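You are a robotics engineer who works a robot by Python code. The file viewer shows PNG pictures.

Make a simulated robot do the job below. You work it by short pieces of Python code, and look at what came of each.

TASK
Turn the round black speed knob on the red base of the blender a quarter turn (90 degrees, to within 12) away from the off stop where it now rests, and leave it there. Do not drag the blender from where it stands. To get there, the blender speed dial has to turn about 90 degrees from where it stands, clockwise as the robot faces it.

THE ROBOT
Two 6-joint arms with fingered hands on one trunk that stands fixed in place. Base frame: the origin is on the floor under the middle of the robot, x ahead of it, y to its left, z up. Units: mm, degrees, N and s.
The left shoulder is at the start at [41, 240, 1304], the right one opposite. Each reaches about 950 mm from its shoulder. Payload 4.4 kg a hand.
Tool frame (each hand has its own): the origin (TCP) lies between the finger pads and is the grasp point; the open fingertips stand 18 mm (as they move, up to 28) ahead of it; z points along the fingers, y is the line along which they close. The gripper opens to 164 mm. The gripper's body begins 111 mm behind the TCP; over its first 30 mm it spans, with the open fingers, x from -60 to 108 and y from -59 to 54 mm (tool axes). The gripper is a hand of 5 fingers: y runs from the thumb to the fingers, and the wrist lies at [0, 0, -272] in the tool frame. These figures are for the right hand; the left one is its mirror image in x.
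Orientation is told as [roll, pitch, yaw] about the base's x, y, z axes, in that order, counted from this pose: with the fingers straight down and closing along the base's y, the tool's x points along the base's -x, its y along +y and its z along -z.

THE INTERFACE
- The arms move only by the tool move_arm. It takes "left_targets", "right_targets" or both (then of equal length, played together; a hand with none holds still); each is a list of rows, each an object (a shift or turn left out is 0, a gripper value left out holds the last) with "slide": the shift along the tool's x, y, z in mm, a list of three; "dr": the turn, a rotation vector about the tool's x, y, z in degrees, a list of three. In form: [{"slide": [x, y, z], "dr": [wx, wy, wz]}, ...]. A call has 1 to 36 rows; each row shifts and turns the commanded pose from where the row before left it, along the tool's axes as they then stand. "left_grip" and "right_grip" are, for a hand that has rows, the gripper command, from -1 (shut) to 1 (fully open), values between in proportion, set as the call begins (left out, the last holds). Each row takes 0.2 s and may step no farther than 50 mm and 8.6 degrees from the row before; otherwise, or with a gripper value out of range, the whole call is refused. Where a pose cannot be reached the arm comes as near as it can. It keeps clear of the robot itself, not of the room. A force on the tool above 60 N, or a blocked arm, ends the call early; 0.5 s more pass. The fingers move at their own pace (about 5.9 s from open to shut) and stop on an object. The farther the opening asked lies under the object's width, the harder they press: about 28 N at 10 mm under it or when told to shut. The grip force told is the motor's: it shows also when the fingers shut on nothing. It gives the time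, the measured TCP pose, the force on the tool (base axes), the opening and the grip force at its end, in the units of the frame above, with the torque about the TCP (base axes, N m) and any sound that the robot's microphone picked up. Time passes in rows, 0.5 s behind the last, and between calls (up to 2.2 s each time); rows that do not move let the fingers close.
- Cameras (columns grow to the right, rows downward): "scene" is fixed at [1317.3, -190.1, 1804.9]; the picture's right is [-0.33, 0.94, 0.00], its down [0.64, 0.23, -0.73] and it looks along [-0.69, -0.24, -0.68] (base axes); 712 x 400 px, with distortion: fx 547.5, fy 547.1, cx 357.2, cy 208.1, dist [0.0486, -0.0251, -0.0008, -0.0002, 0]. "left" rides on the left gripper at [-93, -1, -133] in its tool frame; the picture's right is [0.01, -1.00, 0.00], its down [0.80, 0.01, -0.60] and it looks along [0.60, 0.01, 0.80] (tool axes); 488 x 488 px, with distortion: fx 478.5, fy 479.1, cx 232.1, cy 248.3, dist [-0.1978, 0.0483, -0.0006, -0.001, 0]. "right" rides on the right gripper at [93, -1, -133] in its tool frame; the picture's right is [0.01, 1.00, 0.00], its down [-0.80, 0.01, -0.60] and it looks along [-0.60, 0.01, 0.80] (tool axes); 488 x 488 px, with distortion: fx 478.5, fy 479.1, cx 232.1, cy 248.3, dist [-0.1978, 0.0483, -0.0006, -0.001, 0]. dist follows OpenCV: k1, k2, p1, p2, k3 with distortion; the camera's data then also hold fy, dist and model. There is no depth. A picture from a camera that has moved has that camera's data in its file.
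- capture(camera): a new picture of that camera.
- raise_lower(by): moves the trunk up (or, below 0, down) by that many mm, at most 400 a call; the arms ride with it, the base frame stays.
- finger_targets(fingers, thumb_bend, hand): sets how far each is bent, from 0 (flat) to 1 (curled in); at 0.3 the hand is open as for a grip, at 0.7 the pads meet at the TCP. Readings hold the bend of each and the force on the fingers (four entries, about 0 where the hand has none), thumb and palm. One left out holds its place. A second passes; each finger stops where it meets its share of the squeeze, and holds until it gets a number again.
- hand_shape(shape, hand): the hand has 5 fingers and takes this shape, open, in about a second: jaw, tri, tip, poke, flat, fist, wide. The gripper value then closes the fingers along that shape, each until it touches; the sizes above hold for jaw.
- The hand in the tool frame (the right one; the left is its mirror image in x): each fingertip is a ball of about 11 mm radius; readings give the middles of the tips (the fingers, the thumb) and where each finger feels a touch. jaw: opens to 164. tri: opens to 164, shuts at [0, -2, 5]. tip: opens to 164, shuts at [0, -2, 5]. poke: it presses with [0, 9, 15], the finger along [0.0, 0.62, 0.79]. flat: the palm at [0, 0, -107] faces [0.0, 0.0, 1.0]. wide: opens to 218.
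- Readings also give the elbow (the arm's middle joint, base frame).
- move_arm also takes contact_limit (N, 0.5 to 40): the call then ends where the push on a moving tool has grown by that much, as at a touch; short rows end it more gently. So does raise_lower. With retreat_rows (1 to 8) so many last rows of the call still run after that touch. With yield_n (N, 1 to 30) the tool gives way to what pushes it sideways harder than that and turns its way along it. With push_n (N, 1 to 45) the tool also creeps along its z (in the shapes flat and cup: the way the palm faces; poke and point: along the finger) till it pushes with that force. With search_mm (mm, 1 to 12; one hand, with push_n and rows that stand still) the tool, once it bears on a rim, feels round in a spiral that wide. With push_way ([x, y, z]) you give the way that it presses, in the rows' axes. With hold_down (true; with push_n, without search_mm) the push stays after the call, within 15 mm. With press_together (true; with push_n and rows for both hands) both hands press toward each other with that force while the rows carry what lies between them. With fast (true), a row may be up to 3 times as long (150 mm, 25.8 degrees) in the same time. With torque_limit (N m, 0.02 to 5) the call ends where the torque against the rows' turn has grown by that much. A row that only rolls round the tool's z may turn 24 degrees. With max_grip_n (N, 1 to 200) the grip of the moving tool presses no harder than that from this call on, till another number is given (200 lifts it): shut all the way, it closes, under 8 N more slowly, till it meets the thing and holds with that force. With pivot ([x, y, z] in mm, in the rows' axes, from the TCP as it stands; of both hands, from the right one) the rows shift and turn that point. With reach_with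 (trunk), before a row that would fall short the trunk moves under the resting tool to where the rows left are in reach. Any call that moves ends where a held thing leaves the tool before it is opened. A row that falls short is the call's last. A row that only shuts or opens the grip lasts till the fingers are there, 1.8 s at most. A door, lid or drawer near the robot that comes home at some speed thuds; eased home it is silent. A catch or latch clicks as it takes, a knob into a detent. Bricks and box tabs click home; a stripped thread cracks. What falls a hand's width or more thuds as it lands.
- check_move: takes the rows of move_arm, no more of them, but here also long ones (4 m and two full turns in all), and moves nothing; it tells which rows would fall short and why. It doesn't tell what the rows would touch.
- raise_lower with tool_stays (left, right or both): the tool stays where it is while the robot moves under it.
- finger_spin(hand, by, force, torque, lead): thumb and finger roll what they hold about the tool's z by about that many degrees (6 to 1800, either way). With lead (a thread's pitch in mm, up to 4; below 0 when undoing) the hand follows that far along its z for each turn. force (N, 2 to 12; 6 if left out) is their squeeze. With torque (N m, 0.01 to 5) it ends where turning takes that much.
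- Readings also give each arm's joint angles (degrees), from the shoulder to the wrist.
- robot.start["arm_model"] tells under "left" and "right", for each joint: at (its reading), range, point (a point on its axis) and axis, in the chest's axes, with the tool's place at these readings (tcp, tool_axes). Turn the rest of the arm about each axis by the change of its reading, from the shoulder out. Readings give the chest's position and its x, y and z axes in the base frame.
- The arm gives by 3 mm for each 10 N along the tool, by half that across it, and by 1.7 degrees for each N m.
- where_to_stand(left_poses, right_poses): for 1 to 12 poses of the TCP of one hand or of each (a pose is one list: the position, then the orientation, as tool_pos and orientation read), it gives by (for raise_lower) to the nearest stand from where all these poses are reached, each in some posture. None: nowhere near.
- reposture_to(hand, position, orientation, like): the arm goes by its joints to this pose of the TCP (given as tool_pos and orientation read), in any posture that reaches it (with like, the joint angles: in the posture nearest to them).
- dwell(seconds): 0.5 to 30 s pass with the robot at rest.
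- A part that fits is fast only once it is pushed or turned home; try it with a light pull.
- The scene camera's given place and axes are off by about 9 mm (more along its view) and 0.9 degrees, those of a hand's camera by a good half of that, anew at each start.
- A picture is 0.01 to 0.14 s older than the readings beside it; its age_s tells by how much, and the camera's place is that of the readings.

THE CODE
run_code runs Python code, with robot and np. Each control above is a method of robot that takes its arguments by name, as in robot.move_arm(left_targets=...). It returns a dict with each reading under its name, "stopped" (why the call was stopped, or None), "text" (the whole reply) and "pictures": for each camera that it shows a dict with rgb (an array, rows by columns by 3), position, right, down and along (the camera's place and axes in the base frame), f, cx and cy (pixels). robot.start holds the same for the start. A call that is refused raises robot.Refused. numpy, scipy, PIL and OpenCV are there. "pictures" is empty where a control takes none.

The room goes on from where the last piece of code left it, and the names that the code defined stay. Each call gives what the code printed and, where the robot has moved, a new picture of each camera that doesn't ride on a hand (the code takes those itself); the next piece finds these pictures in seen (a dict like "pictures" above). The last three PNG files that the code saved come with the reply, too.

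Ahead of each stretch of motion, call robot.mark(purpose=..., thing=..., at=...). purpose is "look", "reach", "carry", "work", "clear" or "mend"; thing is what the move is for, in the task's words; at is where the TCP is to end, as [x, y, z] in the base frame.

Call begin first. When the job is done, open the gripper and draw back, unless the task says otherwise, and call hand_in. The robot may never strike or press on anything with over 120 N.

Request:
begin()

```text
The code runs in /workdir/runs/start0.
clock: 0.0
left_tool_pos: [634.9, 83.2, 947.9]
left_orientation: [0.2, 0.1, 0.0]
left_wrist_force: [0.6, -0.1, 0.1]
left_moment: [0.01, 0.0, 0.0]
left_gripper_width: 163.9
left_grip_force: 0.1
left_shape: jaw
left_bend: [0.3, 0.3]
left_finger forces: [0.0, 0.1, 0.1, 0.0, 0.0, 0.0]
left_fingertips: [[-42.3, 92.4, 6.4], [-14.6, 93.2, 5.8], [14.5, 93.1, 5.9], [42.7, 93.3, 6.0], [-0.3, -97.1, 2.6]]
left_joint angles: [56.1, -1.4, 0.0, 63.1, 6.7, -115.0, 108.4]
left_elbow: [334.5, 180.8, 1114.2]
right_tool_pos: [342.6, -350.9, 1216.8]
right_orientation: [0.0, 0.0, 0.1]
right_wrist_force: [0.2, -0.2, 0.5]
right_moment: [-0.02, 0.0, -0.04]
right_gripper_width: 163.9
right_grip_force: 0.1
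right_shape: jaw
right_bend: [0.3, 0.3]
right_finger forces: [0.1, 0.0, 0.1, 0.0, 0.1, 0.0]
right_fingertips: [[43.3, 93.1, 7.1], [13.9, 93.0, 7.2], [-13.8, 92.8, 6.6], [-42.8, 93.3, 6.7], [0.4, -96.4, 3.0]]
right_joint angles: [6.4, 145.0, 0.0, 122.8, -37.9, 68.5, 111.4]
right_elbow: [37.4, -444.0, 1589.6]
trunk travel left (down, up): [-547.0, 194.0]
chest position: [9.4, -3.2, 1293.2]
chest axes: [[0.9999, 0.0002, -0.0161], [-0.0002, 1.0, 0.0021], [0.0161, -0.0021, 0.9999]]
at 0 s; pictures: scene
```

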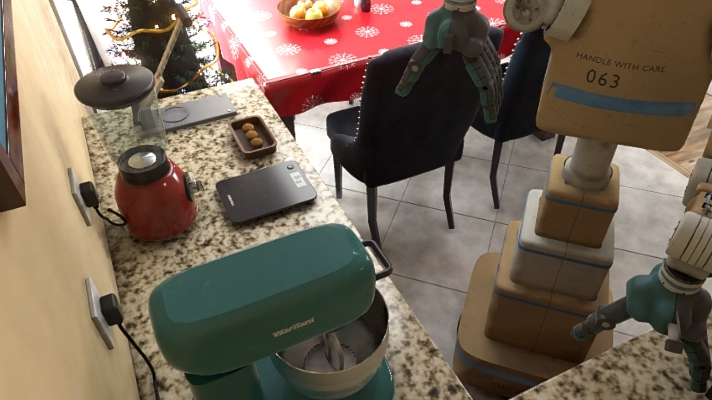

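```python
from PIL import Image
import cv2
s=robot.start
print(s.keys())
print(s['arm_model'])
p=s['pictures']['scene']
print({k:v for k,v in p.items() if k!='rgb'})
Image.fromarray(p['rgb']).resize((1424*1,800),Image.LANCZOS).save('scene.png')
for c in ['left','right']:
    r=robot.capture(camera=c)
    q=r['pictures'][c]
    print({k:v for k,v in q.items() if k!='rgb'})
    Image.fromarray(q['rgb']).save(c+'.png')
```

```text
dict_keys(['stopped', 'text', 'clock', 'left_tool_pos', 'left_orientation', 'left_wrist_force', 'left_moment', 'left_gripper_width', 'left_grip_force', 'left_shape', 'left_bend', 'left_finger forces', 'left_fingertips', 'left_joint angles', 'left_elbow', 'right_tool_pos', 'right_orientation', 'right_wrist_force', 'right_moment', 'right_gripper_width', 'right_grip_force', 'right_shape', 'right_bend', 'right_finger forces', 'right_fingertips', 'right_joint angles', 'right_elbow', 'trunk travel left (down, up)', 'chest position', 'chest axes', 'pictures', 'arm_model'])
{'left': {'at': [56.06, -1.4, 0.0, 63.08, 6.75, -114.96, 108.37], 'range': [[-66.0, 170.0], [-23.0, 147.0], [0.0, 0.0], [2.0, 144.0], [-164.0, 164.0], [-115.0, 115.0], [-172.0, 172.0]], 'point': [[12.6, 173.1, 0.7], [30.2, 242.3, 9.6], [114.0, 226.5, -53.5], [326.5, 182.0, -176.2], [429.4, 151.6, -157.7], [618.4, 88.4, -59.9], [619.5, 88.2, -114.9]], 'axis': [[0.0017, -0.956, -0.2935], [0.5538, -0.2435, 0.7962], [0.0, 0.0, 0.0], [-0.2638, -0.9583, -0.1096], [-0.8514, 0.2848, -0.4406], [-0.3153, -0.949, -0.0041], [-0.0208, 0.0026, 0.9998]], 'slides': [False, False, False, False, False, False, False], 'tcp': [624.0, 87.7, -331.8], 'tool_axes': [[-0.9998, 0.0002, -0.0208], [0.0002, 1.0, -0.0026], [0.0208, -0.0026, -0.9998]]}, 'right': {'at': [6.38, 145.03, 0.0, 122.83, -37.89, 68.54, 111.35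], 'range': [[-66.0, 170.0], [-23.0, 147.0], [0.0, 0.0], [2.0, 144.0], [-164.0, 164.0], [-115.0, 115.0], [-172.0, 172.0]], 'point': [[12.6, -167.7, 1.4], [14.9, -239.6, 1.7], [7.2, -300.4, 88.4], [19.8, -441.1, 293.9], [125.8, -420.0, 280.5], [319.8, -345.0, 203.1], [321.0, -345.2, 148.2]], 'axis': [[-0.0017, -0.9547, 0.2975], [-0.9932, -0.0331, -0.1118], [0.0, 0.0, 0.0], [-0.091, 0.8192, 0.5662], [0.8741, 0.3382, -0.3487], [-0.3649, 0.931, -0.0118], [0.0213, -0.0044, -0.9998]], 'slides': [False, False, False, False, False, False, False], 'tcp': [325.6, -346.2, -68.8], 'tool_axes': [[-0.9998, -0.001, -0.0213], [-0.0009, 1.0, -0.0044], [0.0213, -0.0044, -0.9998]]}}
{'position': array([1317.3, -190.1, 1804.9]), 'right': array([-0.3324,  0.9431,  0.    ]), 'down': array([ 0.6444,  0.2271, -0.7302]), 'along': array([-0.6886, -0.2427, -0.6833]), 'f': 547.5, 'cx': 357.2, 'cy': 208.1, 'fy': 547.1, 'dist': array([ 0.0486, -0.0251, -0.0008, -0.0002,  0.    ]), 'model': 'radial', 'age_s': 0.102}
{'position': array([ 727.1,   82.6, 1081.3]), 'right': array([-1.160e-02, -9.999e-01, -3.000e-04]), 'down': array([-0.7995,  0.009 ,  0.6006]), 'along': array([-0.6006,  0.0071, -0.7995]), 'f': 478.5, 'cx': 232.1, 'cy': 248.3, 'fy': 479.1, 'dist': array([-0.1978,  0.0483, -0.0006, -0.001 ,  0.    ]), 'model': 'radial', 'age_s': 0.109}
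{'position': array([ 249.3, -354. , 1347.4]), 'right': array([-0.0132,  0.9999, -0.0021]), 'down': array([0.8009, 0.0117, 0.5987]), 'along': array([ 0.5987,  0.0062, -0.801 ]), 'f': 478.5, 'cx': 232.1, 'cy': 248.3, 'fy': 479.1, 'dist': array([-0.1978,  0.0483, -0.0006, -0.001 ,  0.    ]), 'model': 'radial', 'age_s': 0.104}
at 0 s; pictures: scene.png, left.png, right.png
```

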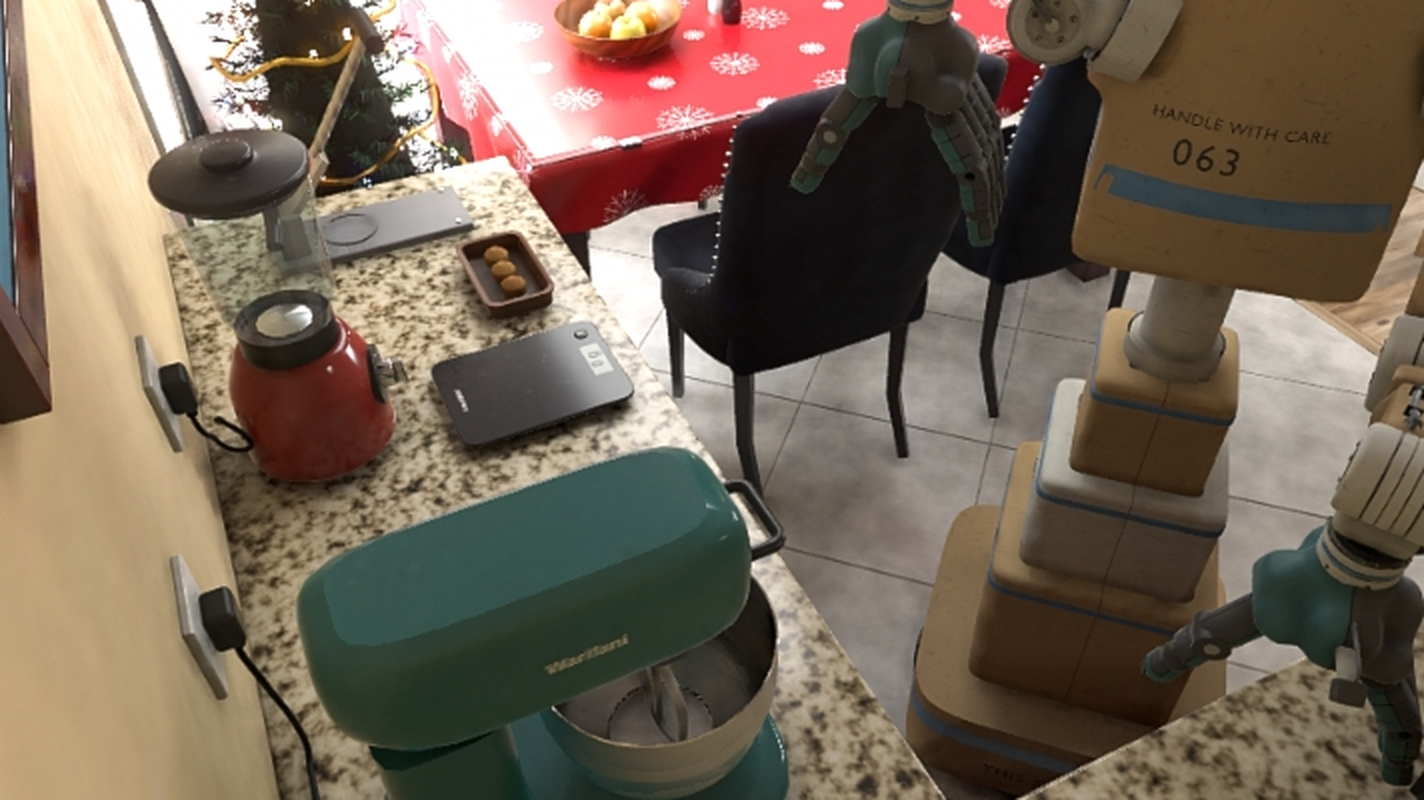

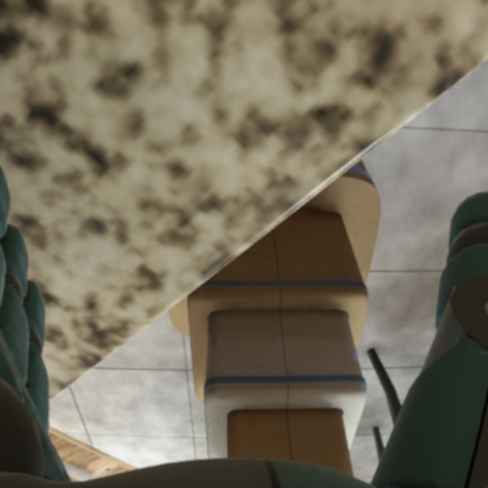

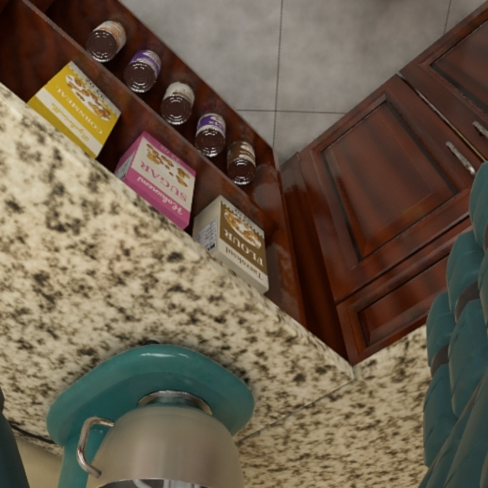

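```python
def ray(p,u,v):
    K=np.array([[p['f'],0,p['cx']],[0,p['fy'],p['cy']],[0,0,1]])
    n=cv2.undistortPoints(np.array([[[u,v]]],float),K,np.array(p['dist']))[0,0]
    d=n[0]*np.array(p['right'])+n[1]*np.array(p['down'])+np.array(p['along'])
    return np.array(p['position'],float),d/np.linalg.norm(d)
def atz(p,u,v,z):
    o,d=ray(p,u,v); return o+d*(z-o[2])/d[2]
def proj(p,X):
    X=np.atleast_2d(np.array(X,float))-np.array(p['position'])
    R=np.array([p['right'],p['down'],p['along']])
    K=np.array([[p['f'],0,p['cx']],[0,p['fy'],p['cy']],[0,0,1]])
    uv,_=cv2.projectPoints((X@R.T).reshape(-1,1,3),np.zeros(3),np.zeros(3),K,np.array(p['dist']))
    return uv.reshape(-1,2)
def tri(*rs):
    A=np.zeros((3,3));b=np.zeros(3)
    for o,d in rs:
        M=np.eye(3)-np.outer(d,d);A+=M;b+=M@o
    X=np.linalg.solve(A,b)
    return X,[np.linalg.norm(np.cross(X-o,d)) for o,d in rs]
S=s['pictures']['scene']
R0=robot.capture(camera='right')['pictures']['right']
L0=robot.capture(camera='left')['pictures']['left']
np.set_printoptions(precision=1,suppress=True)
for z in [800,850,900,920]:
    print(z)
    print(' scene edge',[atz(S,u,v,z) for u,v in [(253,79),(330,185),(420,328),(470,398),(511,398),(650,330)]])
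    print(' right edge',[atz(R0,u,v,z) for u,v in [(0,85),(180,232),(354,370),(425,327)]])
    print(' left edge',[atz(L0,u,v,z) for u,v in [(50,397),(250,244),(487,57)]])
def crop(p,x0,y0,x1,y1,k,name):
    im=p['rgb'] if isinstance(p,dict) else p
    Image.fromarray(im[y0:y1,x0:x1]).resize(((x1-x0)*k,(y1-y0)*k),Image.BICUBIC).save(name)
ims=[robot.capture(camera='scene')['pictures']['scene']['rgb'].astype(float) for i in range(6)]
avg=np.mean(ims,0).astype(np.uint8)
crop(avg,100,130,230,250,8,'c1.png')
crop(avg,60,50,340,260,4,'c2.png')
```

```text
800
 scene edge [array([ -208.1, -1122. ,   800. ]), array([ 240.3, -650.8,  800. ]), array([ 619.1, -291.6,  800. ]), array([ 743.1, -159.2,  800. ]), array([716.2, -84.3, 800. ]), array([457.6, 173.5, 800. ])]
 right edge [array([ 416.8, -633.1,  800. ]), array([ 631.2, -422.9,  800. ]), array([ 931.8, -123.9,  800. ]), array([820.9, -18.9, 800. ])]
 left edge [array([327.5, 273.7, 800. ]), array([519.6,  72. , 800. ]), array([659.5, -72. , 800. ])]
850
 scene edge [array([ -132.2, -1075.6,   850. ]), array([ 293.9, -627.9,  850. ]), array([ 653.8, -286.5,  850. ]), array([ 771.7, -160.8,  850. ]), array([746.1, -89.6, 850. ]), array([500.3, 155.4, 850. ])]
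 right edge [array([ 401.5, -607.6,  850. ]), array([ 596.3, -416.6,  850. ]), array([ 869.4, -144.9,  850. ]), array([768.6, -49.5, 850. ])]
 left edge [array([398.5, 239.7, 850. ]), array([556.4,  73.9, 850. ]), array([671.5, -44.6, 850. ])]
900
 scene edge [array([  -56.3, -1029.3,   900. ]), array([ 347.5, -604.9,  900. ]), array([ 688.5, -281.5,  900. ]), array([ 800.3, -162.3,  900. ]), array([776. , -94.8, 900. ]), array([543.1, 137.3, 900. ])]
 right edge [array([ 386.2, -582.1,  900. ]), array([ 561.4, -410.3,  900. ]), array([ 807.1, -165.9,  900. ]), array([716.4, -80.1, 900. ])]
 left edge [array([469.6, 205.8, 900. ]), array([593.3,  75.8, 900. ]), array([683.5, -17.1, 900. ])]
920
 scene edge [array([  -25.9, -1010.7,   920. ]), array([ 368.9, -595.8,  920. ]), array([ 702.4, -279.5,  920. ]), array([ 811.7, -162.9,  920. ]), array([788. , -96.9, 920. ]), array([560.2, 130.1, 920. ])]
 right edge [array([ 380.1, -571.9,  920. ]), array([ 547.4, -407.8,  920. ]), array([ 782.2, -174.4,  920. ]), array([695.6, -92.3, 920. ])]
 left edge [array([498. , 192.2, 920. ]), array([608.1,  76.5, 920. ]), array([688.3,  -6.1, 920. ])]
at 0 s; pictures: c1.png, c2.png
```

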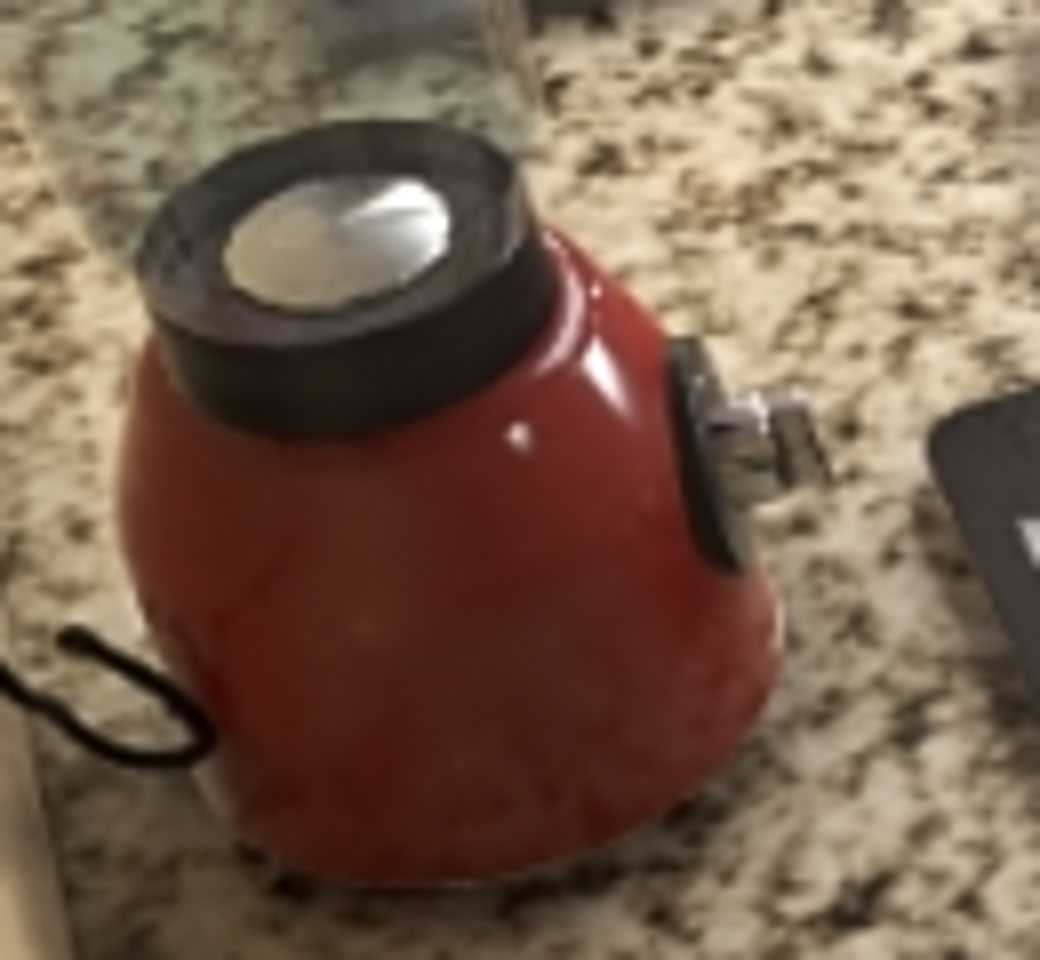

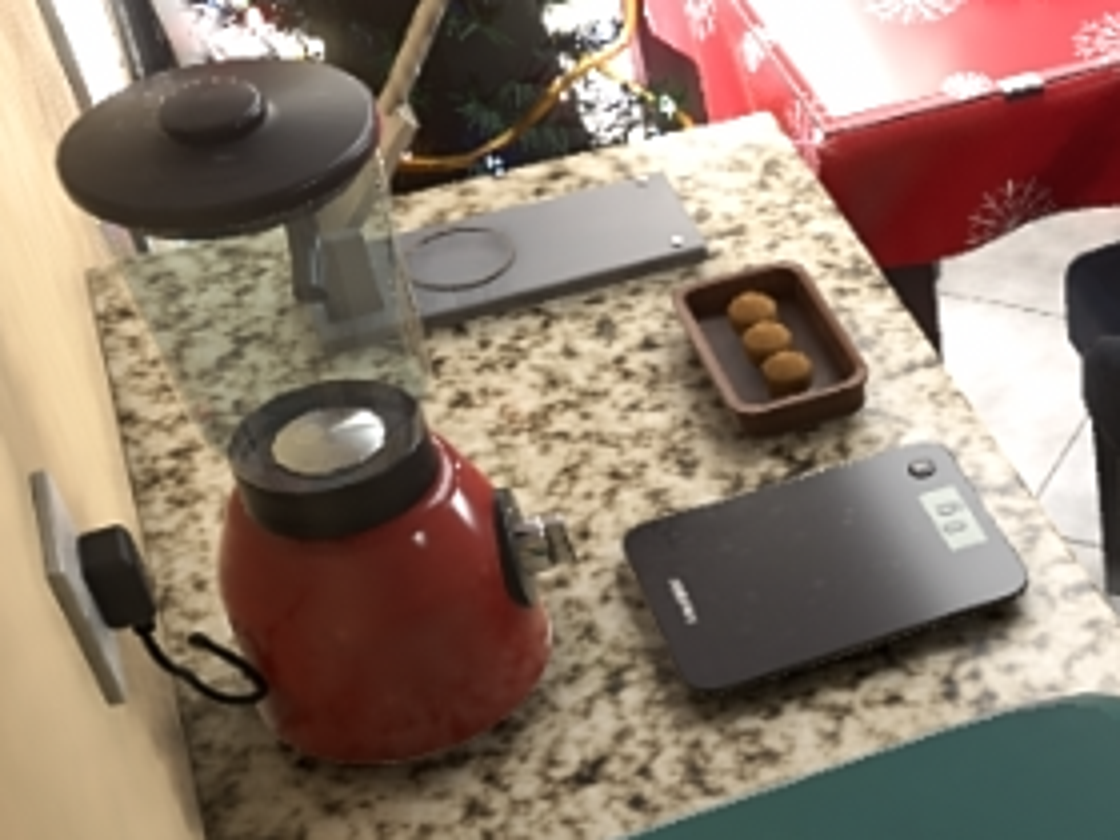

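```python
from scipy.optimize import least_squares
ZC=892
def c1(u,v): return 100+(u+.5)/8-.5,130+(v+.5)/8-.5
def c2(u,v): return 60+(u+.5)/4-.5,50+(v+.5)/4-.5
def circ(P):
    P=np.array(P)[:,:2]
    f=least_squares(lambda x:np.linalg.norm(P-x[:2],axis=1)-x[2],[*P.mean(0),50]); return f.x,f.fun
b=[(230,825),(290,868),(420,884),(540,865),(650,815),(730,745),(775,670)]
for z in [ZC,ZC+10,ZC+20]: print(z,circ([atz(S,*c1(*q),z) for q in b]))
top=[(135,272),(200,170),(300,128),(400,119),(490,143),(522,200),(470,280),(380,328),(270,347),(180,330)]
for z in [1040,1060,1080,1100]: print(z,circ([atz(S,*c1(*q),z) for q in top])[0])
lid=[(57,158),(110,90),(250,58),(350,75),(378,120),(310,185),(190,215),(90,205)]
for z in [1220,1260,1280,1300]: print(z,circ([atz(S,*c2(*q),z) for q in lid])[0])
for z in [960,970,980,990,1000]: print('knob',z,atz(S,*c1(715,455),z),atz(S,*c1(770,448),z),atz(S,*c1(815,440),z))
print('scale',[atz(S,*c2(*q),ZC+20) for q in [(620,530),(945,440),(1032,582),(695,695)]])
print('tray',[atz(S,*c2(*q),ZC+35) for q in [(670,290),(795,258),(870,378),(745,418)]])
print('wall',[atz(S,*c2(*q),ZC) for q in [(90,272),(205,835)]])
for z in [1200,1240]: print('mixer',[atz(S,*q,z) for q in [(160,290),(345,225),(365,255),(175,322)]])
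print('mixer base',[atz(R0,*q,ZC+15) for q in [(50,420),(150,345),(252,400)]])
```

```text
892 (array([ 575.7, -951.6,   84.2]), array([-0.9,  1.1, -0. ,  0.2, -0.3, -0.9,  0.8]))
902 (array([ 583.8, -943.2,   83.3]), array([-0.9,  1.1, -0. ,  0.2, -0.3, -0.9,  0.8]))
912 (array([ 591.9, -934.9,   82.4]), array([-0.9,  1.1, -0. ,  0.2, -0.3, -0.9,  0.8]))
1040 [ 553.3 -975.1   51.8]
1060 [ 573.2 -954.6   50.5]
1080 [ 593.2 -934.1   49.1]
1100 [ 613.2 -913.6   47.7]
1220 [ 539.7 -990.1   78.2]
1260 [ 592.9 -935.4   72.8]
1280 [ 619.5 -908.    70.2]
1300 [ 646.1 -880.7   67.5]
knob 960 [ 527.  -887.3  960. ] [ 518.9 -873.9  960. ] [ 511.4 -863.4  960. ]
knob 970 [ 536.4 -879.   970. ] [ 528.4 -865.8  970. ] [ 520.9 -855.5  970. ]
knob 980 [ 545.7 -870.8  980. ] [ 537.8 -857.7  980. ] [ 530.4 -847.5  980. ]
knob 990 [ 555.1 -862.5  990. ] [ 547.3 -849.6  990. ] [ 540.  -839.5  990. ]
knob 1000 [ 564.4 -854.3 1000. ] [ 556.7 -841.5 1000. ] [ 549.5 -831.5 1000. ]
scale [array([ 446.4, -875.7,  912. ]), array([ 294.9, -721.6,  912. ]), array([ 405.8, -614.1,  912. ]), array([ 561.5, -760. ,  912. ])]
tray [array([ 220.8, -963.6,  927. ]), array([ 155.1, -899.6,  927. ]), array([ 267.4, -787.3,  927. ]), array([ 334.5, -845.2,  927. ])]
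wall [array([  299.8, -1400.6,   892. ]), array([ 731. , -972.2,  892. ])]
mixer [array([ 955.4, -607.4, 1200. ]), array([ 750.6, -410.1, 1200. ]), array([ 799.8, -360.2, 1200. ]), array([ 994.4, -558. , 1200. ])]
mixer [array([ 979.4, -579.8, 1240. ]), array([ 788.1, -395.5, 1240. ]), array([ 834., -349., 1240.]), array([1015.8, -533.7, 1240. ])]
mixer base [array([ 947.5, -655.4,  907. ]), array([ 746.1, -461.4,  907. ]), array([ 870.8, -315.9,  907. ])]
at 0 s; pictures: none, as the robot has not moved
```

```python
from scipy.spatial.transform import Rotation as Rot, Slerp
M=s['arm_model']['right']
B0=np.diag([-1.,1,-1])
def o2R(o): return Rot.from_euler('xyz',o,degrees=True).as_matrix()@B0
def R2o(R): return Rot.from_matrix(R@B0).as_euler('xyz',degrees=True)
def rv(ax,deg): 
    ax=np.array(ax,float); return Rot.from_rotvec(ax/np.linalg.norm(ax)*np.radians(deg)).as_matrix()
CP=np.array(s['chest position']);CA=np.array(s['chest axes']).T
def fk(q,dz=0):
    R=np.eye(3);t=np.zeros(3);pts=[]
    for i in range(7):
        p=np.array(M['point'][i]);pts.append(R@p+t)
        if i==2: continue
        Ri=rv(M['axis'][i],q[i]-M['at'][i]); t=R@(p-Ri@p)+t;R=R@Ri
    P=R@np.array(M['tcp'])+t; A=R@np.array(M['tool_axes']).T
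    o=CP+[0,0,dz]
    return CA@P+o,CA@A,np.array(pts)@CA.T+o
print(fk(M['at']))
idx=[0,1,3,4,5,6]
lo=np.array([M['range'][i][0] for i in idx]);hi=np.array([M['range'][i][1] for i in idx])
def full(x): q=np.zeros(7);q[idx]=x;return q
def ik(P,R,q0,dz=0):
    def f(x):
        p,A,_=fk(full(x),dz); return np.r_[p-P,300*Rot.from_matrix(A@R.T).as_rotvec()]
    r=least_squares(f,np.clip(np.array(q0)[idx],lo+.01,hi-.01),bounds=(lo,hi),max_nfev=60); return full(r.x),np.linalg.norm(r.fun)
def allik(P,R,dz=0,n=25):
    out=[];rng=np.random.default_rng(0)
    for k in range(n):
        q,e=ik(P,R,full(rng.uniform(lo,hi)),dz)
        if e<1 and not any(np.abs(q-o).max()<2 for o in out): out.append(q)
    return out
def frame(a):
    a=np.array(a,float);a/=np.linalg.norm(a);x=np.array([0,0,1.])-a*a[2];x/=np.linalg.norm(x);return np.c_[x,np.cross(a,x),a]
a=np.array([.5,-.866,0]);K=np.array([525,-860,970.])
for phi in [-75,-30,15]:
    R=rv(a,phi)@frame(a)@rv([0,1,0],-15)
    print(phi,R[:,2].round(2).tolist(),R2o(R))
    for q in allik(K,R): print('   ',q,fk(q)[2][3],fk(q)[2][5])
crop(avg,380,0,530,135,7,'h1.png');crop(avg,560,230,712,400,6,'h2.png')
```

```text
(array([ 333.9, -349.2, 1218.4]), array([[-1., -0.,  0.],
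       [-0.,  1., -0.],
       [-0., -0., -1.]]), array([[  22.1, -170.9, 1294. ],
       [  24.4, -242.8, 1294.2],
       [  18.1, -303.8, 1380.8],
       [  34. , -444.9, 1585.8],
       [ 139.8, -423.8, 1570.8],
       [ 332.5, -348.6, 1490.4],
       [ 332.8, -348.6, 1435.5]]))
-75 [0.27, -0.96, -0.07] [  86.    14.5 -165.5]
    [ 18.6  43.4   0.   54.6 131.   55.8 -67.2] [ 156.7 -477.6 1061.9] [ 452.5 -598.5  988.3]
    [ 18.6  43.4   0.   54.6 -49.  -55.9 112.8] [ 156.8 -477.6 1061.9] [ 452.5 -598.5  988.2]
-30 [0.37, -0.9, -0.22] [  65.9   56.8 -178.2]
    [ 12.2  49.9   0.   65.7 -28.2 -52.7 145.3] [ 117.4 -509.3 1078.4] [ 424.1 -614.9 1030.9]
    [ 12.2  49.9   0.   65.7 151.9  52.7 -34.7] [ 117.3 -509.3 1078.4] [ 424.  -614.9 1031. ]
15 [0.54, -0.8, -0.25] [-46.   68.9  76. ]
    [  4.4  55.7   0.   70.3 159.8  40.9  10.1] [  73.9 -533.8 1097.1] [ 377.8 -641.7 1038. ]
    [   4.4   55.7    0.    70.3  -20.2  -40.9 -169.9] [  73.9 -533.8 1097.1] [ 377.9 -641.6 1037.9]
at 0 s; pictures: h1.png, h2.png
```

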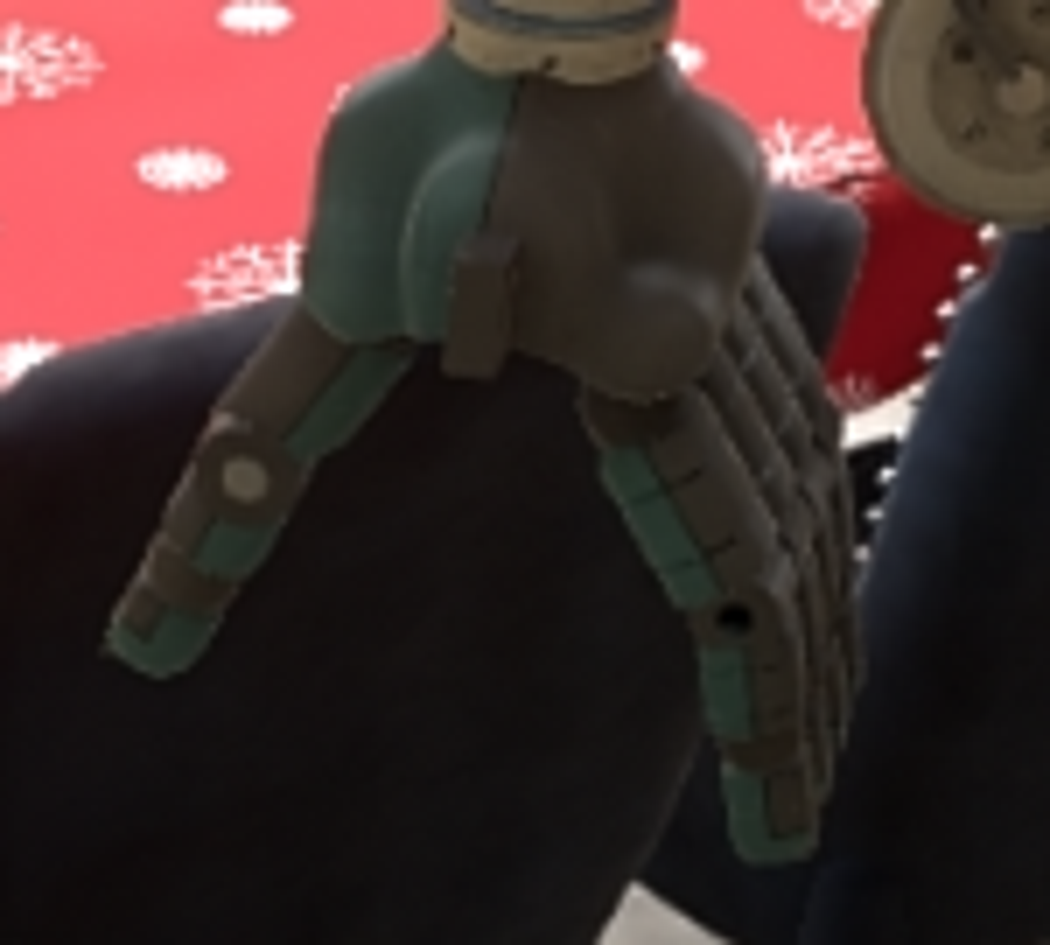

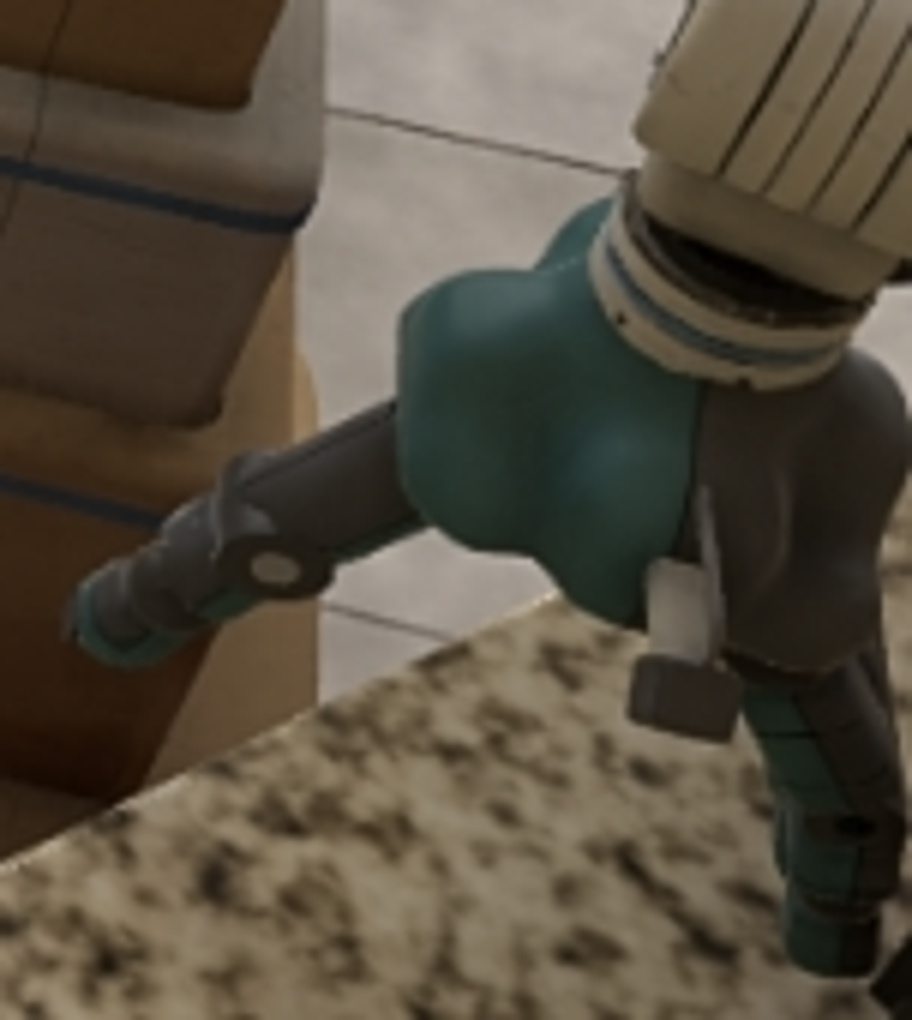

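```python
print('chair legs',[atz(S,*q,0) for q in [(380,252),(451,228),(339,198)]])
for z in [850,900,950,1000]: print('chair top',[atz(S,*q,z) for q in [(372,58),(420,42),(500,28)]])
def pose(r): return np.array(r['right_tool_pos'],float),o2R(r['right_orientation'])
def rows_from(P0,R0_,path):
    rows=[];P,R=P0,R0_
    for P1,R1 in path:
        rows.append({'slide':(R.T@(P1-P)).tolist(),'dr':np.degrees(Rot.from_matrix(R.T@R1).as_rotvec()).tolist()});P,R=P1,R1
    return rows
def ease(n,r=3):
    w=np.minimum(1,np.minimum(np.arange(1,n+1),np.arange(n,0,-1))/(r+1.));return np.cumsum(w)/w.sum()
def interp(P0,R0_,P1,R1,n,C=None,r=3):
    w=Rot.from_matrix(R0_.T@R1).as_rotvec()
    C=(P0+P1)/2 if C is None else np.array(C,float)
    return [((1-t)**2*P0+2*t*(1-t)*C+t*t*P1,R0_@Rot.from_rotvec(w*t).as_matrix()) for t in ease(n,r)]
def camat(P,R):
    d=dict(R0);d['position']=P+R@[93,-1,-133];d['right']=R@[.013,1,0];d['down']=R@[-.8,.01,-.6];d['along']=R@[-.6,.007,.8];return d
P0,Rr=pose(s)
Rs=frame(a)@rv([0,1,0],-12)@rv([0,0,1],-55)@rv([0,1,0],-10)
Ps=K-130*a+[0,0,70]+np.array([.866,.5,0])*35
print(Ps,R2o(Rs),Rs.round(2).tolist(),np.degrees(Rot.from_matrix(Rr.T@Rs).magnitude()))
print(proj(camat(Ps,Rs),[K,[446,-876,912],[561,-760,912],[535,-878,892]]))
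path=interp(P0,Rr,Ps,Rs,24,C=[400,-560,1190])
q=np.array(M['at'])
for P,R in path:
    q,e=ik(P,R,q);pts=fk(q)[2];print(P,q,round(e,1),pts[3],pts[5])
rows=rows_from(P0,Rr,path)
print(robot.check_move(right_targets=rows)['text'])
```

```text
chair legs [array([-265.9, -640.7,   -0. ]), array([-518.6, -375.9,    0. ]), array([-540.5, -939.8,    0. ])]
chair top [array([-407. , -741.5,  850. ]), array([-583.1, -610.2,  850. ]), array([-796.5, -346.3,  850. ])]
chair top [array([-316.7, -712.6,  900. ]), array([-483.6, -588.2,  900. ]), array([-685.8, -338.1,  900. ])]
chair top [array([-226.4, -683.7,  950. ]), array([-384.1, -566.2,  950. ]), array([-575.1, -330. ,  950. ])]
chair top [array([-136.1, -654.8, 1000. ]), array([-284.6, -544.2, 1000. ]), array([-464.4, -321.8, 1000. ])]
[ 490.3 -729.9 1040. ] [  69.3   31.1 -169.6] [[0.84, -0.41, 0.35], [0.15, -0.43, -0.89], [0.52, 0.8, -0.3]] 170.73960402756435
[[209.1 131.9]
 [201.9 252.9]
 [  7.3 150.6]
 [133.5 152.1]]
[ 344.  -355.9 1216.1] [  2.9 147.    0.  120.1 -36.2  68.  106.4] 2.8 [  45.6 -435.1 1591.6] [ 346.3 -355.8 1487.9]
[ 346.7 -365.8 1214.7] [  1.1 147.    0.  118.3 -36.7  69.6 101.8] 7.3 [  52.2 -435.3 1590.8] [ 354.5 -364.  1486. ]
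[ 351.  -380.6 1212.3] [ -1.5 147.    0.  115.9 -37.8  71.8  95.2] 14.6 [  61.2 -435.7 1589.4] [ 365.2 -375.3 1482.3]
[ 356.7 -400.1 1208.7] [ -4.5 147.    0.  113.3 -39.8  74.1  87. ] 25.1 [  71.9 -436.4 1587.2] [ 376.7 -388.4 1476.3]
[ 362.6 -419.5 1204.4] [ -7.1 147.    0.  111.4 -42.5  75.7  79.4] 36.0 [  81.1 -437.1 1584.9] [ 385.5 -399.2 1469. ]
[ 368.7 -438.7 1199.7] [ -9.4 147.    0.  110.1 -45.8  76.8  72.3] 46.8 [  89.1 -437.8 1582.5] [ 391.9 -407.5 1460.6]
[ 374.9 -457.7 1194.3] [-11.5 147.    0.  109.4 -49.6  77.3  65.6] 57.1 [  96.1 -438.5 1580.1] [ 396.4 -413.7 1450.9]
[ 381.3 -476.6 1188.4] [-13.4 147.    0.  109.2 -53.9  77.2  59.5] 66.5 [ 102.5 -439.2 1577.7] [ 399.2 -417.9 1440. ]
[ 387.8 -495.3 1181.9] [-15.2 147.    0.  109.5 -58.7  76.7  53.8] 74.8 [ 108.5 -440.  1575.2] [ 400.6 -420.6 1427.6]
[ 394.5 -513.8 1174.9] [-17.  147.    0.  110.1 -64.   75.8  48.7] 81.6 [ 114.4 -440.8 1572.5] [ 400.6 -422.2 1413.7]
[ 401.3 -532.1 1167.3] [-18.9 147.    0.  110.9 -69.7  74.6  44. ] 86.9 [ 120.5 -441.7 1569.6] [ 399.5 -423.1 1398.4]
[ 408.2 -550.2 1159.2] [-21.  147.    0.  111.9 -75.8  73.3  39.8] 90.5 [ 127.1 -442.7 1566.1] [ 397.4 -424.  1381.5]
[ 415.3 -568.2 1150.5] [-23.3 147.    0.  112.9 -82.3  71.8  36.1] 92.4 [ 134.3 -444.  1561.9] [ 394.5 -425.2 1363.3]
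[ 422.6 -585.9 1141.2] [-25.9 147.    0.  113.8 -89.1  70.3  32.8] 92.7 [ 142.2 -445.5 1556.8] [ 390.8 -427.3 1343.8]
[ 430.  -603.6 1131.4] [-28.9 147.    0.  114.5 -96.2  68.7  30. ] 91.4 [ 150.9 -447.4 1550.7] [ 386.6 -430.6 1323.4]
[ 437.6 -621.  1121.1] [ -32.2  147.     0.   114.9 -103.6   67.3   27.5] 88.7 [ 160.2 -449.7 1543.3] [ 381.8 -435.5 1302.2]
[ 445.3 -638.2 1110.1] [ -35.9  147.     0.   114.9 -111.1   65.9   25.3] 84.9 [ 169.8 -452.3 1534.7] [ 376.7 -442.3 1280.6]
[ 453.1 -655.3 1098.6] [ -39.8  147.     0.   114.4 -118.7   64.4   23.3] 80.2 [ 179.5 -455.3 1524.7] [ 371.3 -451.2 1258.8]
[ 461.1 -672.2 1086.6] [ -44.   147.     0.   113.4 -126.3   63.    21.5] 74.9 [ 189.1 -458.8 1513.5] [ 365.6 -462.2 1237.2]
[ 469.3 -688.9 1074. ] [ -48.4  147.     0.   111.8 -133.9   61.4   19.9] 69.2 [ 198.1 -462.6 1501. ] [ 359.6 -475.5 1216. ]
[ 477.6 -705.4 1060.8] [ -52.9  147.     0.   109.7 -141.5   59.6   18.5] 63.5 [ 206.3 -466.8 1487.5] [ 353.6 -491.2 1195.6]
[ 483.9 -717.7 1050.6] [ -56.3  147.     0.   107.8 -147.2   58.2   17.6] 59.5 [ 211.9 -470.1 1476.8] [ 349.  -504.6 1181. ]
[ 488.2 -725.9 1043.6] [ -58.7  147.     0.   106.2 -151.1   57.1   17.2] 56.9 [ 215.2 -472.3 1469.4] [ 345.9 -514.3 1171.6]
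[ 490.3 -729.9 1040. ] [ -59.8  147.     0.   105.4 -153.    56.5   17. ] 55.7 [ 216.8 -473.5 1465.6] [ 344.3 -519.4 1167.1]
right hand would fall short: row 2, 3, 4, 5, 6, 7, 8, 9, 10, 11, 12, 13, 14, 15, 16, 17, 18, 19, 20, 21, 22, 23, 24 (row 2: joint 2 at its end (1 is at the shoulder); short by 4.0 mm and 2.0 degrees; another posture of the arm reaches the last pose; with reach_with the robot looks for a place from which the rows are in reach)
right fingertips at the last pose, as now bent (base frame): [[487.0, -770.0, 1136.0], [463.0, -775.0, 1121.0], [439.0, -779.0, 1107.0], [415.0, -783.0, 1092.0], [528.0, -692.0, 963.0]]
at 0 s; pictures: scene
```

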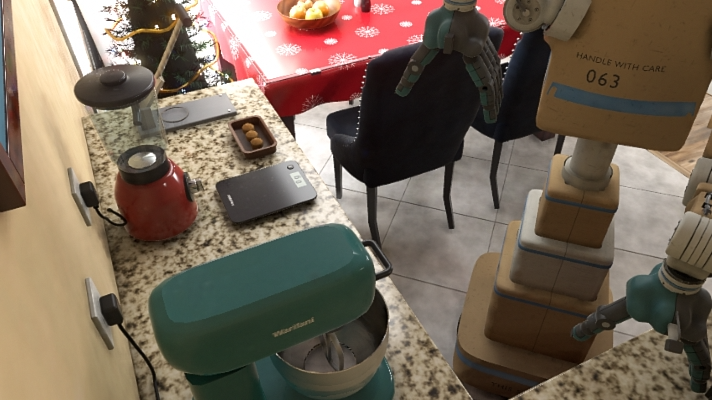

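```python
sols=allik(Ps,Rs)
q0=np.array(M['at'])
hp=np.array([[43,93,7],[-43,93,7],[0,-96,3],[100,0,-133],[0,0,-272]])
for qs in sols:
    print('target',qs)
    for t in np.linspace(0,1,11):
        P,R,pts=fk(q0+(qs-q0)*t);H=hp@R.T+P
        d=(Ps-P0)/np.linalg.norm(Ps-P0)
        print('  ',P,'off',round(np.linalg.norm(np.cross(P-P0,d))),'z',R[:,2].round(2).tolist(),'min',H.min(0),'max',H.max(0),'blender',np.linalg.norm(H[:,:2]-[577,-950],axis=1).min().round())
for ang in [110,120,135]:
  aa=-np.array([np.cos(np.radians(ang)),np.sin(np.radians(ang)),0])
  for dz in [0,100]:
    print(ang,dz,[ik(K,rv(aa,phi)@frame(aa)@rv([0,1,0],-15),[12,50,0,65,150,50,-30],dz) for phi in [-70,20]])
```

```text
target [  4.   52.8   0.  101.6 163.3  82.9 -70.2]
   [ 333.9 -349.2 1218.4] off 7 z [0.01, -0.0, -1.0] min [ 233.2 -445.2 1211. ] max [ 376.9 -256.2 1490.5] blender 560.0
   [ 314.7 -259.4 1235.1] off 22 z [-0.1, 0.45, -0.89] min [ 229.3 -381.4 1188.4] max [ 340.7 -166.8 1476.8] blender 616.0
   [ 308.3 -193.2 1301.9] off 29 z [-0.15, 0.81, -0.57] min [ 234.6 -413.1 1223.3] max [ 348.8 -127.6 1456.8] blender 583.0
   [ 315.9 -175.1 1400.3] off 106 z [-0.15, 0.98, -0.11] min [ 233.9 -442.4 1315.1] max [ 360.3 -157.7 1501.2] blender 553.0
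   [ 336.5 -217.7 1500.8] off 214 z [-0.1, 0.92, 0.38] min [ 244.5 -468.1 1389.8] max [ 395.9 -180.8 1594.6] blender 527.0
   [ 367.  -316.9 1571. ] off 318 z [-0.02, 0.63, 0.77] min [ 267.5 -489.  1360.4] max [ 441.9 -267.8 1633.9] blender 505.0
   [ 402.8 -452.7 1583.8] off 384 z [0.09, 0.19, 0.98] min [ 301.5 -525.1 1317.8] max [ 490.9 -386.9 1611.3] blender 488.0
   [ 438.1 -593.4 1525.3] off 387 z [0.2, -0.3, 0.93] min [ 345.1 -649.4 1271.5] max [ 532.4 -459.4 1560.8] blender 372.0
   [ 467.2 -704.  1399.3] off 317 z [0.29, -0.7, 0.65] min [ 372.2 -740.9 1222.5] max [ 556.3 -512.8 1468.4] blender 246.0
   [ 485.4 -754.9 1226.5] off 180 z [0.34, -0.92, 0.2] min [ 392.6 -788.8 1162. ] max [ 556.  -505.  1321.4] blender 205.0
   [ 490.3 -729.9 1040. ] off 0 z [0.35, -0.89, -0.3] min [ 395.6 -783.2  962.2] max [ 530.9 -488.5 1134.6] blender 200.0
target [  4.   52.8   0.  101.6 -16.7 -82.9 109.8]
   [ 333.9 -349.2 1218.4] off 7 z [0.01, -0.0, -1.0] min [ 233.2 -445.2 1211. ] max [ 376.9 -256.2 1490.5] blender 560.0
   [ 410.8 -307.1 1224.7] off 79 z [0.26, 0.27, -0.93] min [ 279.9 -398.3 1194.7] max [ 454.5 -212.7 1476.8] blender 576.0
   [ 483.3 -283.9 1258.9] off 159 z [0.49, 0.48, -0.73] min [ 330.6 -413.1 1204.8] max [ 522.9 -191.2 1456.9] blender 583.0
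   [ 546.6 -291.2 1308. ] off 231 z [0.7, 0.56, -0.45] min [ 356.6 -442.4 1235.2] max [ 577.6 -204.  1430.6] blender 553.0
   [ 596.6 -333.4 1355.4] off 289 z [0.85, 0.5, -0.16] min [ 364.2 -468.1 1270.2] max [ 614.9 -255.6 1455.4] blender 527.0
   [ 629.4 -406.5 1384.1] off 328 z [0.95, 0.3, 0.09] min [ 371.3 -489.1 1292.6] max [ 648.1 -342.1 1485.7] blender 505.0
   [ 642.3 -498.9 1381. ] off 336 z [0.97, 0.02, 0.23] min [ 377.8 -537.6 1288.4] max [ 667.6 -401.6 1475. ] blender 416.0
   [ 634.  -594.1 1339.6] off 306 z [0.92, -0.3, 0.25] min [ 383.6 -648.4 1249.4] max [ 665.3 -459.6 1438.1] blender 303.0
   [ 604.3 -673.9 1261.5] off 236 z [0.79, -0.59, 0.14] min [ 388.6 -734.7 1175.5] max [ 640.6 -512.9 1363.9] blender 216.0
   [ 555.2 -722.5 1156.4] off 130 z [0.6, -0.8, -0.06] min [ 392.6 -782.  1074.8] max [ 594.8 -505.1 1257.5] blender 188.0
   [ 490.3 -729.9 1040. ] off 0 z [0.35, -0.89, -0.3] min [ 395.6 -783.2  962.2] max [ 530.9 -488.5 1134.6] blender 200.0
110 0 [(array([ 28. ,  40.8,   0. ,  43.2, 128.7,  62.4, -61.6]), np.float64(7.879844118524385e-13)), (array([ 10.1,  51.7,   0. ,  67.6, 155.4,  50.3,  15.4]), np.float64(1.926956061782527e-12))]
110 100 [(array([ 38.7,  35.5,   0. ,  10.1, 109.3,  51.6, -36.1]), np.float64(18.986508097469603)), (array([ 16. ,  42.6,   0. ,  47.1, 135.3,  39. ,  30.6]), np.float64(6.238694957392441e-13))]
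120 0 [(array([ 18. ,  44. ,   0. ,  56. , 133.6,  55.8, -64.1]), np.float64(4.837579912936876e-13)), (array([  3.7,  56. ,   0. ,  70.4, 159.2,  39.2,  16.1]), np.float64(4.4409142114740493e-13))]
120 100 [(array([ 32. ,  36.6,   0. ,  17.5, 104.7,  45.4, -33.5]), np.float64(5.779300747907413e-13)), (array([ 10.1,  45.8,   0. ,  51. , 134.7,  28.4,  32.6]), np.float64(5.149507109173931e-13))]
135 0 [(array([  7. ,  49.8,   0. ,  64.9, 136.9,  41.9, -61.1]), np.float64(3.907127385381122e-13)), (array([ -2.8,  61.6,   0. ,  67.9, 159. ,  18.5,  20.8]), np.float64(4.707581958920648e-13))]
135 100 [(array([ 15.8,  40.8,   0. ,  39.5, 106.3,  34.4, -34.8]), np.float64(8.559858958338695e-13)), (array([  5.8,  50.1,   0. ,  47.9, 102.7,  10.5,  65.6]), np.float64(6.11370548533824e-13))]
at 0 s; pictures: none, as the robot has not moved
```

```python
left=np.array([.866,.5,0])
Rg=rv(a,-62)@frame(a)@rv([0,1,0],-18)
Rs=rv(left,6)@Rg
Ps=K-115*Rg[:,2]+[0,0,35]
print(Ps,Rs[:,2].round(2).tolist(),proj(camat(Ps,Rs),[K,[446,-876,912],[561,-760,912],[535,-878,892]]))
qs,e=ik(Ps,Rs,[4,52,0,100,150,80,-70]);print(qs,e)
N=14
def cost(x):
    Q=np.vstack([q0[idx],x.reshape(-1,6),qs[idx]]);F=[fk(full(q)) for q in Q];r=[]
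    for i in range(N):
        r+=[F[i+1][0]-F[i][0],120*Rot.from_matrix(F[i][1].T@F[i+1][1]).as_rotvec(),(Q[i+1]-Q[i])*np.array([4,4,4,1.5,2,1.5])]
    return np.concatenate(r)
x0=np.array([q0[idx]+(qs-q0)[idx]*t for t in np.linspace(0,1,N+1)[1:-1]])
r=least_squares(cost,x0.ravel(),bounds=(np.tile(lo+2,N-1),np.tile(hi-2,N-1)),max_nfev=20)
Q=np.vstack([q0[idx],r.x.reshape(-1,6),qs[idx]])
d=(Ps-P0)/np.linalg.norm(Ps-P0)
for q in Q:
    P,R,pts=fk(full(q));print(q,P,round(np.linalg.norm(np.cross(P-P0,d))),R[:,2].round(2).tolist(),pts[3])
```

```text
[ 497.5 -749.6 1021.7] [0.23, -0.94, -0.24] [[195.  120. ]
 [175.3 246.3]
 [-31.7 143.4]
 [100.6 134.5]]
[ 10.2  45.3   0.   90.6 151.4  82.6 -76.7] 7.739054172973053e-13
[  6.4 145.  122.8 -37.9  68.5 111.3] [ 333.9 -349.2 1218.4] 7 [0.01, -0.0, -1.0] [  34.  -444.9 1585.8]
[  0.3 136.2 115.  -37.3  67.4 104.3] [ 372.  -364.9 1200.1] 23 [0.03, 0.17, -0.98] [  54.9 -487.7 1549. ]
[ -5.2 127.5 107.2 -34.1  65.2  95.6] [ 407.6 -383.3 1180.8] 50 [0.1, 0.35, -0.93] [  64.2 -524.4 1505.7]
[-10.3 118.8 100.1 -28.2  61.9  85.3] [ 439.8 -404.6 1161.9] 73 [0.21, 0.53, -0.82] [  63.1 -554.6 1458. ]
[-15.2 110.   94.3 -19.   57.7  73.4] [ 467.3 -429.6 1144.9] 89 [0.37, 0.66, -0.66] [  51.9 -577.6 1406.8]
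[-19.6 100.8  90.6  -7.   52.8  60.1] [ 488.2 -459.5 1131.4] 97 [0.55, 0.71, -0.44] [  31.4 -592.3 1353.5]
[-22.7  91.3  89.2   6.9  47.7  46.1] [ 501.4 -494.5 1121.5] 96 [0.74, 0.64, -0.21] [   5.2 -597.2 1299.8]
[-24.1  82.   89.6  22.   43.   31.4] [ 508.1 -532.8 1113.9] 88 [0.88, 0.48, 0.0] [ -20.6 -592.3 1247.3]
[-23.7  72.9  90.7  38.3  39.   16. ] [ 511.  -572.2 1106.4] 78 [0.95, 0.26, 0.17] [ -39.5 -578.9 1196.5]
[-21.7  64.4  92.   56.6  36.8  -0.9] [ 512.  -611.  1097.4] 66 [0.96, 0.01, 0.28] [ -47.4 -559.6 1148.7]
[-18.2  56.8  92.9  76.7  37.5 -18.8] [ 511.9 -648.1 1086.3] 55 [0.91, -0.25, 0.33] [ -42.4 -537.3 1106. ]
[-13.4  50.5  93.7  97.4  42.2 -37. ] [ 511.3 -682.7 1072.8] 44 [0.8, -0.51, 0.31] [ -23.7 -515.  1070.7]
[ -7.   45.9  94.3 117.2  52.  -53.9] [ 510.  -713.4 1056.7] 32 [0.65, -0.74, 0.2] [   9.9 -497.3 1046.9]
[  1.1  44.2  93.8 135.1  66.4 -67.5] [ 506.3 -736.8 1038.8] 18 [0.45, -0.89, 0.01] [  56.9 -488.9 1040.6]
[ 10.2  45.3  90.6 151.4  82.6 -76.7] [ 497.5 -749.6 1021.7] 0 [0.23, -0.94, -0.24] [ 108.9 -491.2 1054.8]
at 0 s; pictures: none, as the robot has not moved
```

```python
from scipy.interpolate import CubicSpline
cs=CubicSpline(np.linspace(0,1,N+1),Q)
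dP=P0-fk(q0)[0]
path=[]
for t in ease(34,2):
    P,R,_=fk(full(cs(t)));path.append((P+dP*(1-t),Rot.from_matrix(R).as_matrix()))
rows=rows_from(P0,Rr,path)
print(max(np.linalg.norm(r['slide']) for r in rows),max(np.linalg.norm(r['dr']) for r in rows))
c=robot.check_move(right_targets=rows);print(c['text']);print(c.keys())
```

```text
19.490001276675553 8.48053817584808
right hand would fall short: row 16, 17, 18, 19, 20, 21, 22, 23, 24, 25, 26, 27, 28, 33 (row 16: joint 1 at its end (1 is at the shoulder); short by 15.0 mm and 6.0 degrees; another posture of the arm reaches the last pose; with reach_with the robot looks for a place from which the rows are in reach)
right fingertips at the last pose, as now bent (base frame): [[501.0, -781.0, 1121.0], [475.0, -784.0, 1109.0], [449.0, -788.0, 1097.0], [423.0, -791.0, 1085.0], [530.0, -724.0, 938.0]]
dict_keys(['stopped', 'text', 'right hand would fall short', 'right fingertips at the last pose, as now bent (base frame)', 'pictures'])
at 0 s; pictures: scene
```

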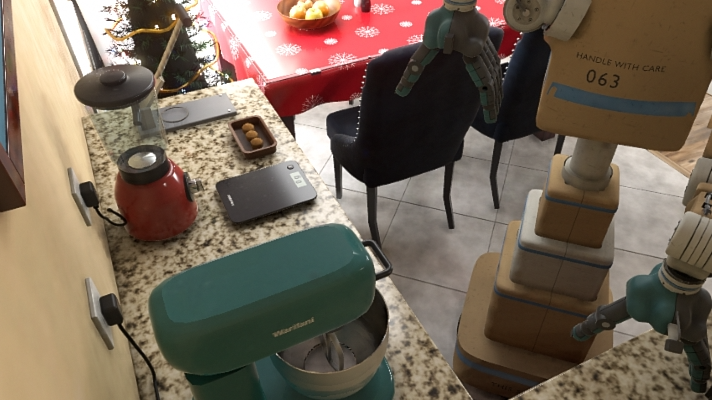

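```python
for k in [9,10]:
    qt=full(Q[k]);Pt,Rt,_=fk(qt);print('target',qt,Pt,R2o(Rt),allik(Pt,Rt))
    d=(Pt-P0)/np.linalg.norm(Pt-P0)
    for t in np.linspace(0,1,9):
        P,R,pts=fk(q0+(qt-q0)*t);H=hp@R.T+P
        print('  ',P,'off',round(np.linalg.norm(np.cross(P-P0,d))),'min',H.min(0),'max',H.max(0))
print('bowl handle',tri(ray(S,391,270),ray(R0,80,458)),tri(ray(S,371,243),ray(R0,88,422)))
```

```text
target [-21.7  64.4   0.   92.   56.6  36.8  -0.9] [ 512.  -611.  1097.4] [106.2  -8.7 -92.1] [array([-21.7,  64.4,   0. ,  92. ,  56.6,  36.8,  -0.9])]
   [ 333.9 -349.2 1218.4] off 6 min [ 233.2 -445.2 1211. ] max [ 376.9 -256.2 1490.5]
   [ 353.9 -295.1 1210.8] off 45 min [ 253.  -395.4 1173. ] max [ 386.1 -202.2 1463.6]
   [ 383.3 -259.7 1226.2] off 85 min [ 276.  -443.4 1161.4] max [ 406.9 -182.6 1425.9]
   [ 421.7 -253.9 1252.6] off 121 min [ 302.2 -490.  1172.5] max [ 449.7 -200.5 1377.2]
   [ 464.7 -282.9 1275. ] off 151 min [ 330.8 -532.7 1189.8] max [ 500.9 -237.6 1374.9]
   [ 504.6 -344.5 1278.7] off 164 min [ 353.3 -568.9 1193.9] max [ 547.3 -298.9 1381.2]
   [ 531.5 -429.7 1252.6] off 149 min [ 329.6 -595.8 1168.6] max [ 576.6 -378.5 1353. ]
   [ 536.1 -524.2 1191.5] off 95 min [ 295.  -611.2 1100.3] max [ 576.9 -467.4 1289.3]
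   [ 512.  -611.  1097.4] off 0 min [ 250.5 -639.  1007.1] max [ 541.1 -513.1 1194.1]
target [-18.2  56.8   0.   92.9  76.7  37.5 -18.8] [ 511.9 -648.1 1086.3] [ 109.     1.1 -105.2] [array([-18.2,  56.8,   0. ,  92.9,  76.7,  37.5, -18.8]), array([ -18.2,   56.8,    0. ,   92.9, -103.3,  -37.5,  161.2])]
   [ 333.9 -349.2 1218.4] off 7 min [ 233.2 -445.2 1211. ] max [ 376.9 -256.2 1490.5]
   [ 351.1 -282.8 1215.9] off 46 min [ 251.5 -396.8 1173.4] max [ 380.6 -190.9 1462.9]
   [ 380.5 -240.7 1245. ] off 88 min [ 275.2 -445.2 1174.2] max [ 405.3 -170.  1423.4]
   [ 421.6 -237.8 1288.2] off 133 min [ 304.6 -491.  1205. ] max [ 457.5 -195.3 1383.5]
   [ 468.5 -279.5 1323.3] off 176 min [ 339.  -531.1 1240.2] max [ 515.4 -244.3 1425.6]
   [ 511.5 -360.  1329.6] off 198 min [ 354.6 -562.6 1238.2] max [ 566.5 -321.  1428.3]
   [ 538.8 -463.3 1293. ] off 182 min [ 333.6 -582.6 1160.2] max [ 595.5 -416.  1385.5]
   [ 540.6 -567.  1209.6] off 115 min [ 303.1 -600.8 1078.8] max [ 590.  -478.4 1298.8]
   [ 511.9 -648.1 1086.3] off 0 min [ 264.2 -685.1  996.5] max [ 545.3 -517.9 1177.3]
bowl handle (array([ 691.4, -420.5, 1091.8]), [np.float64(82.27872647538838), np.float64(82.27872647538828)]) (array([ 648.2, -441.8, 1081.8]), [np.float64(47.72286243464643), np.float64(47.722862434646494)])
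at 0 s; pictures: none, as the robot has not moved
```

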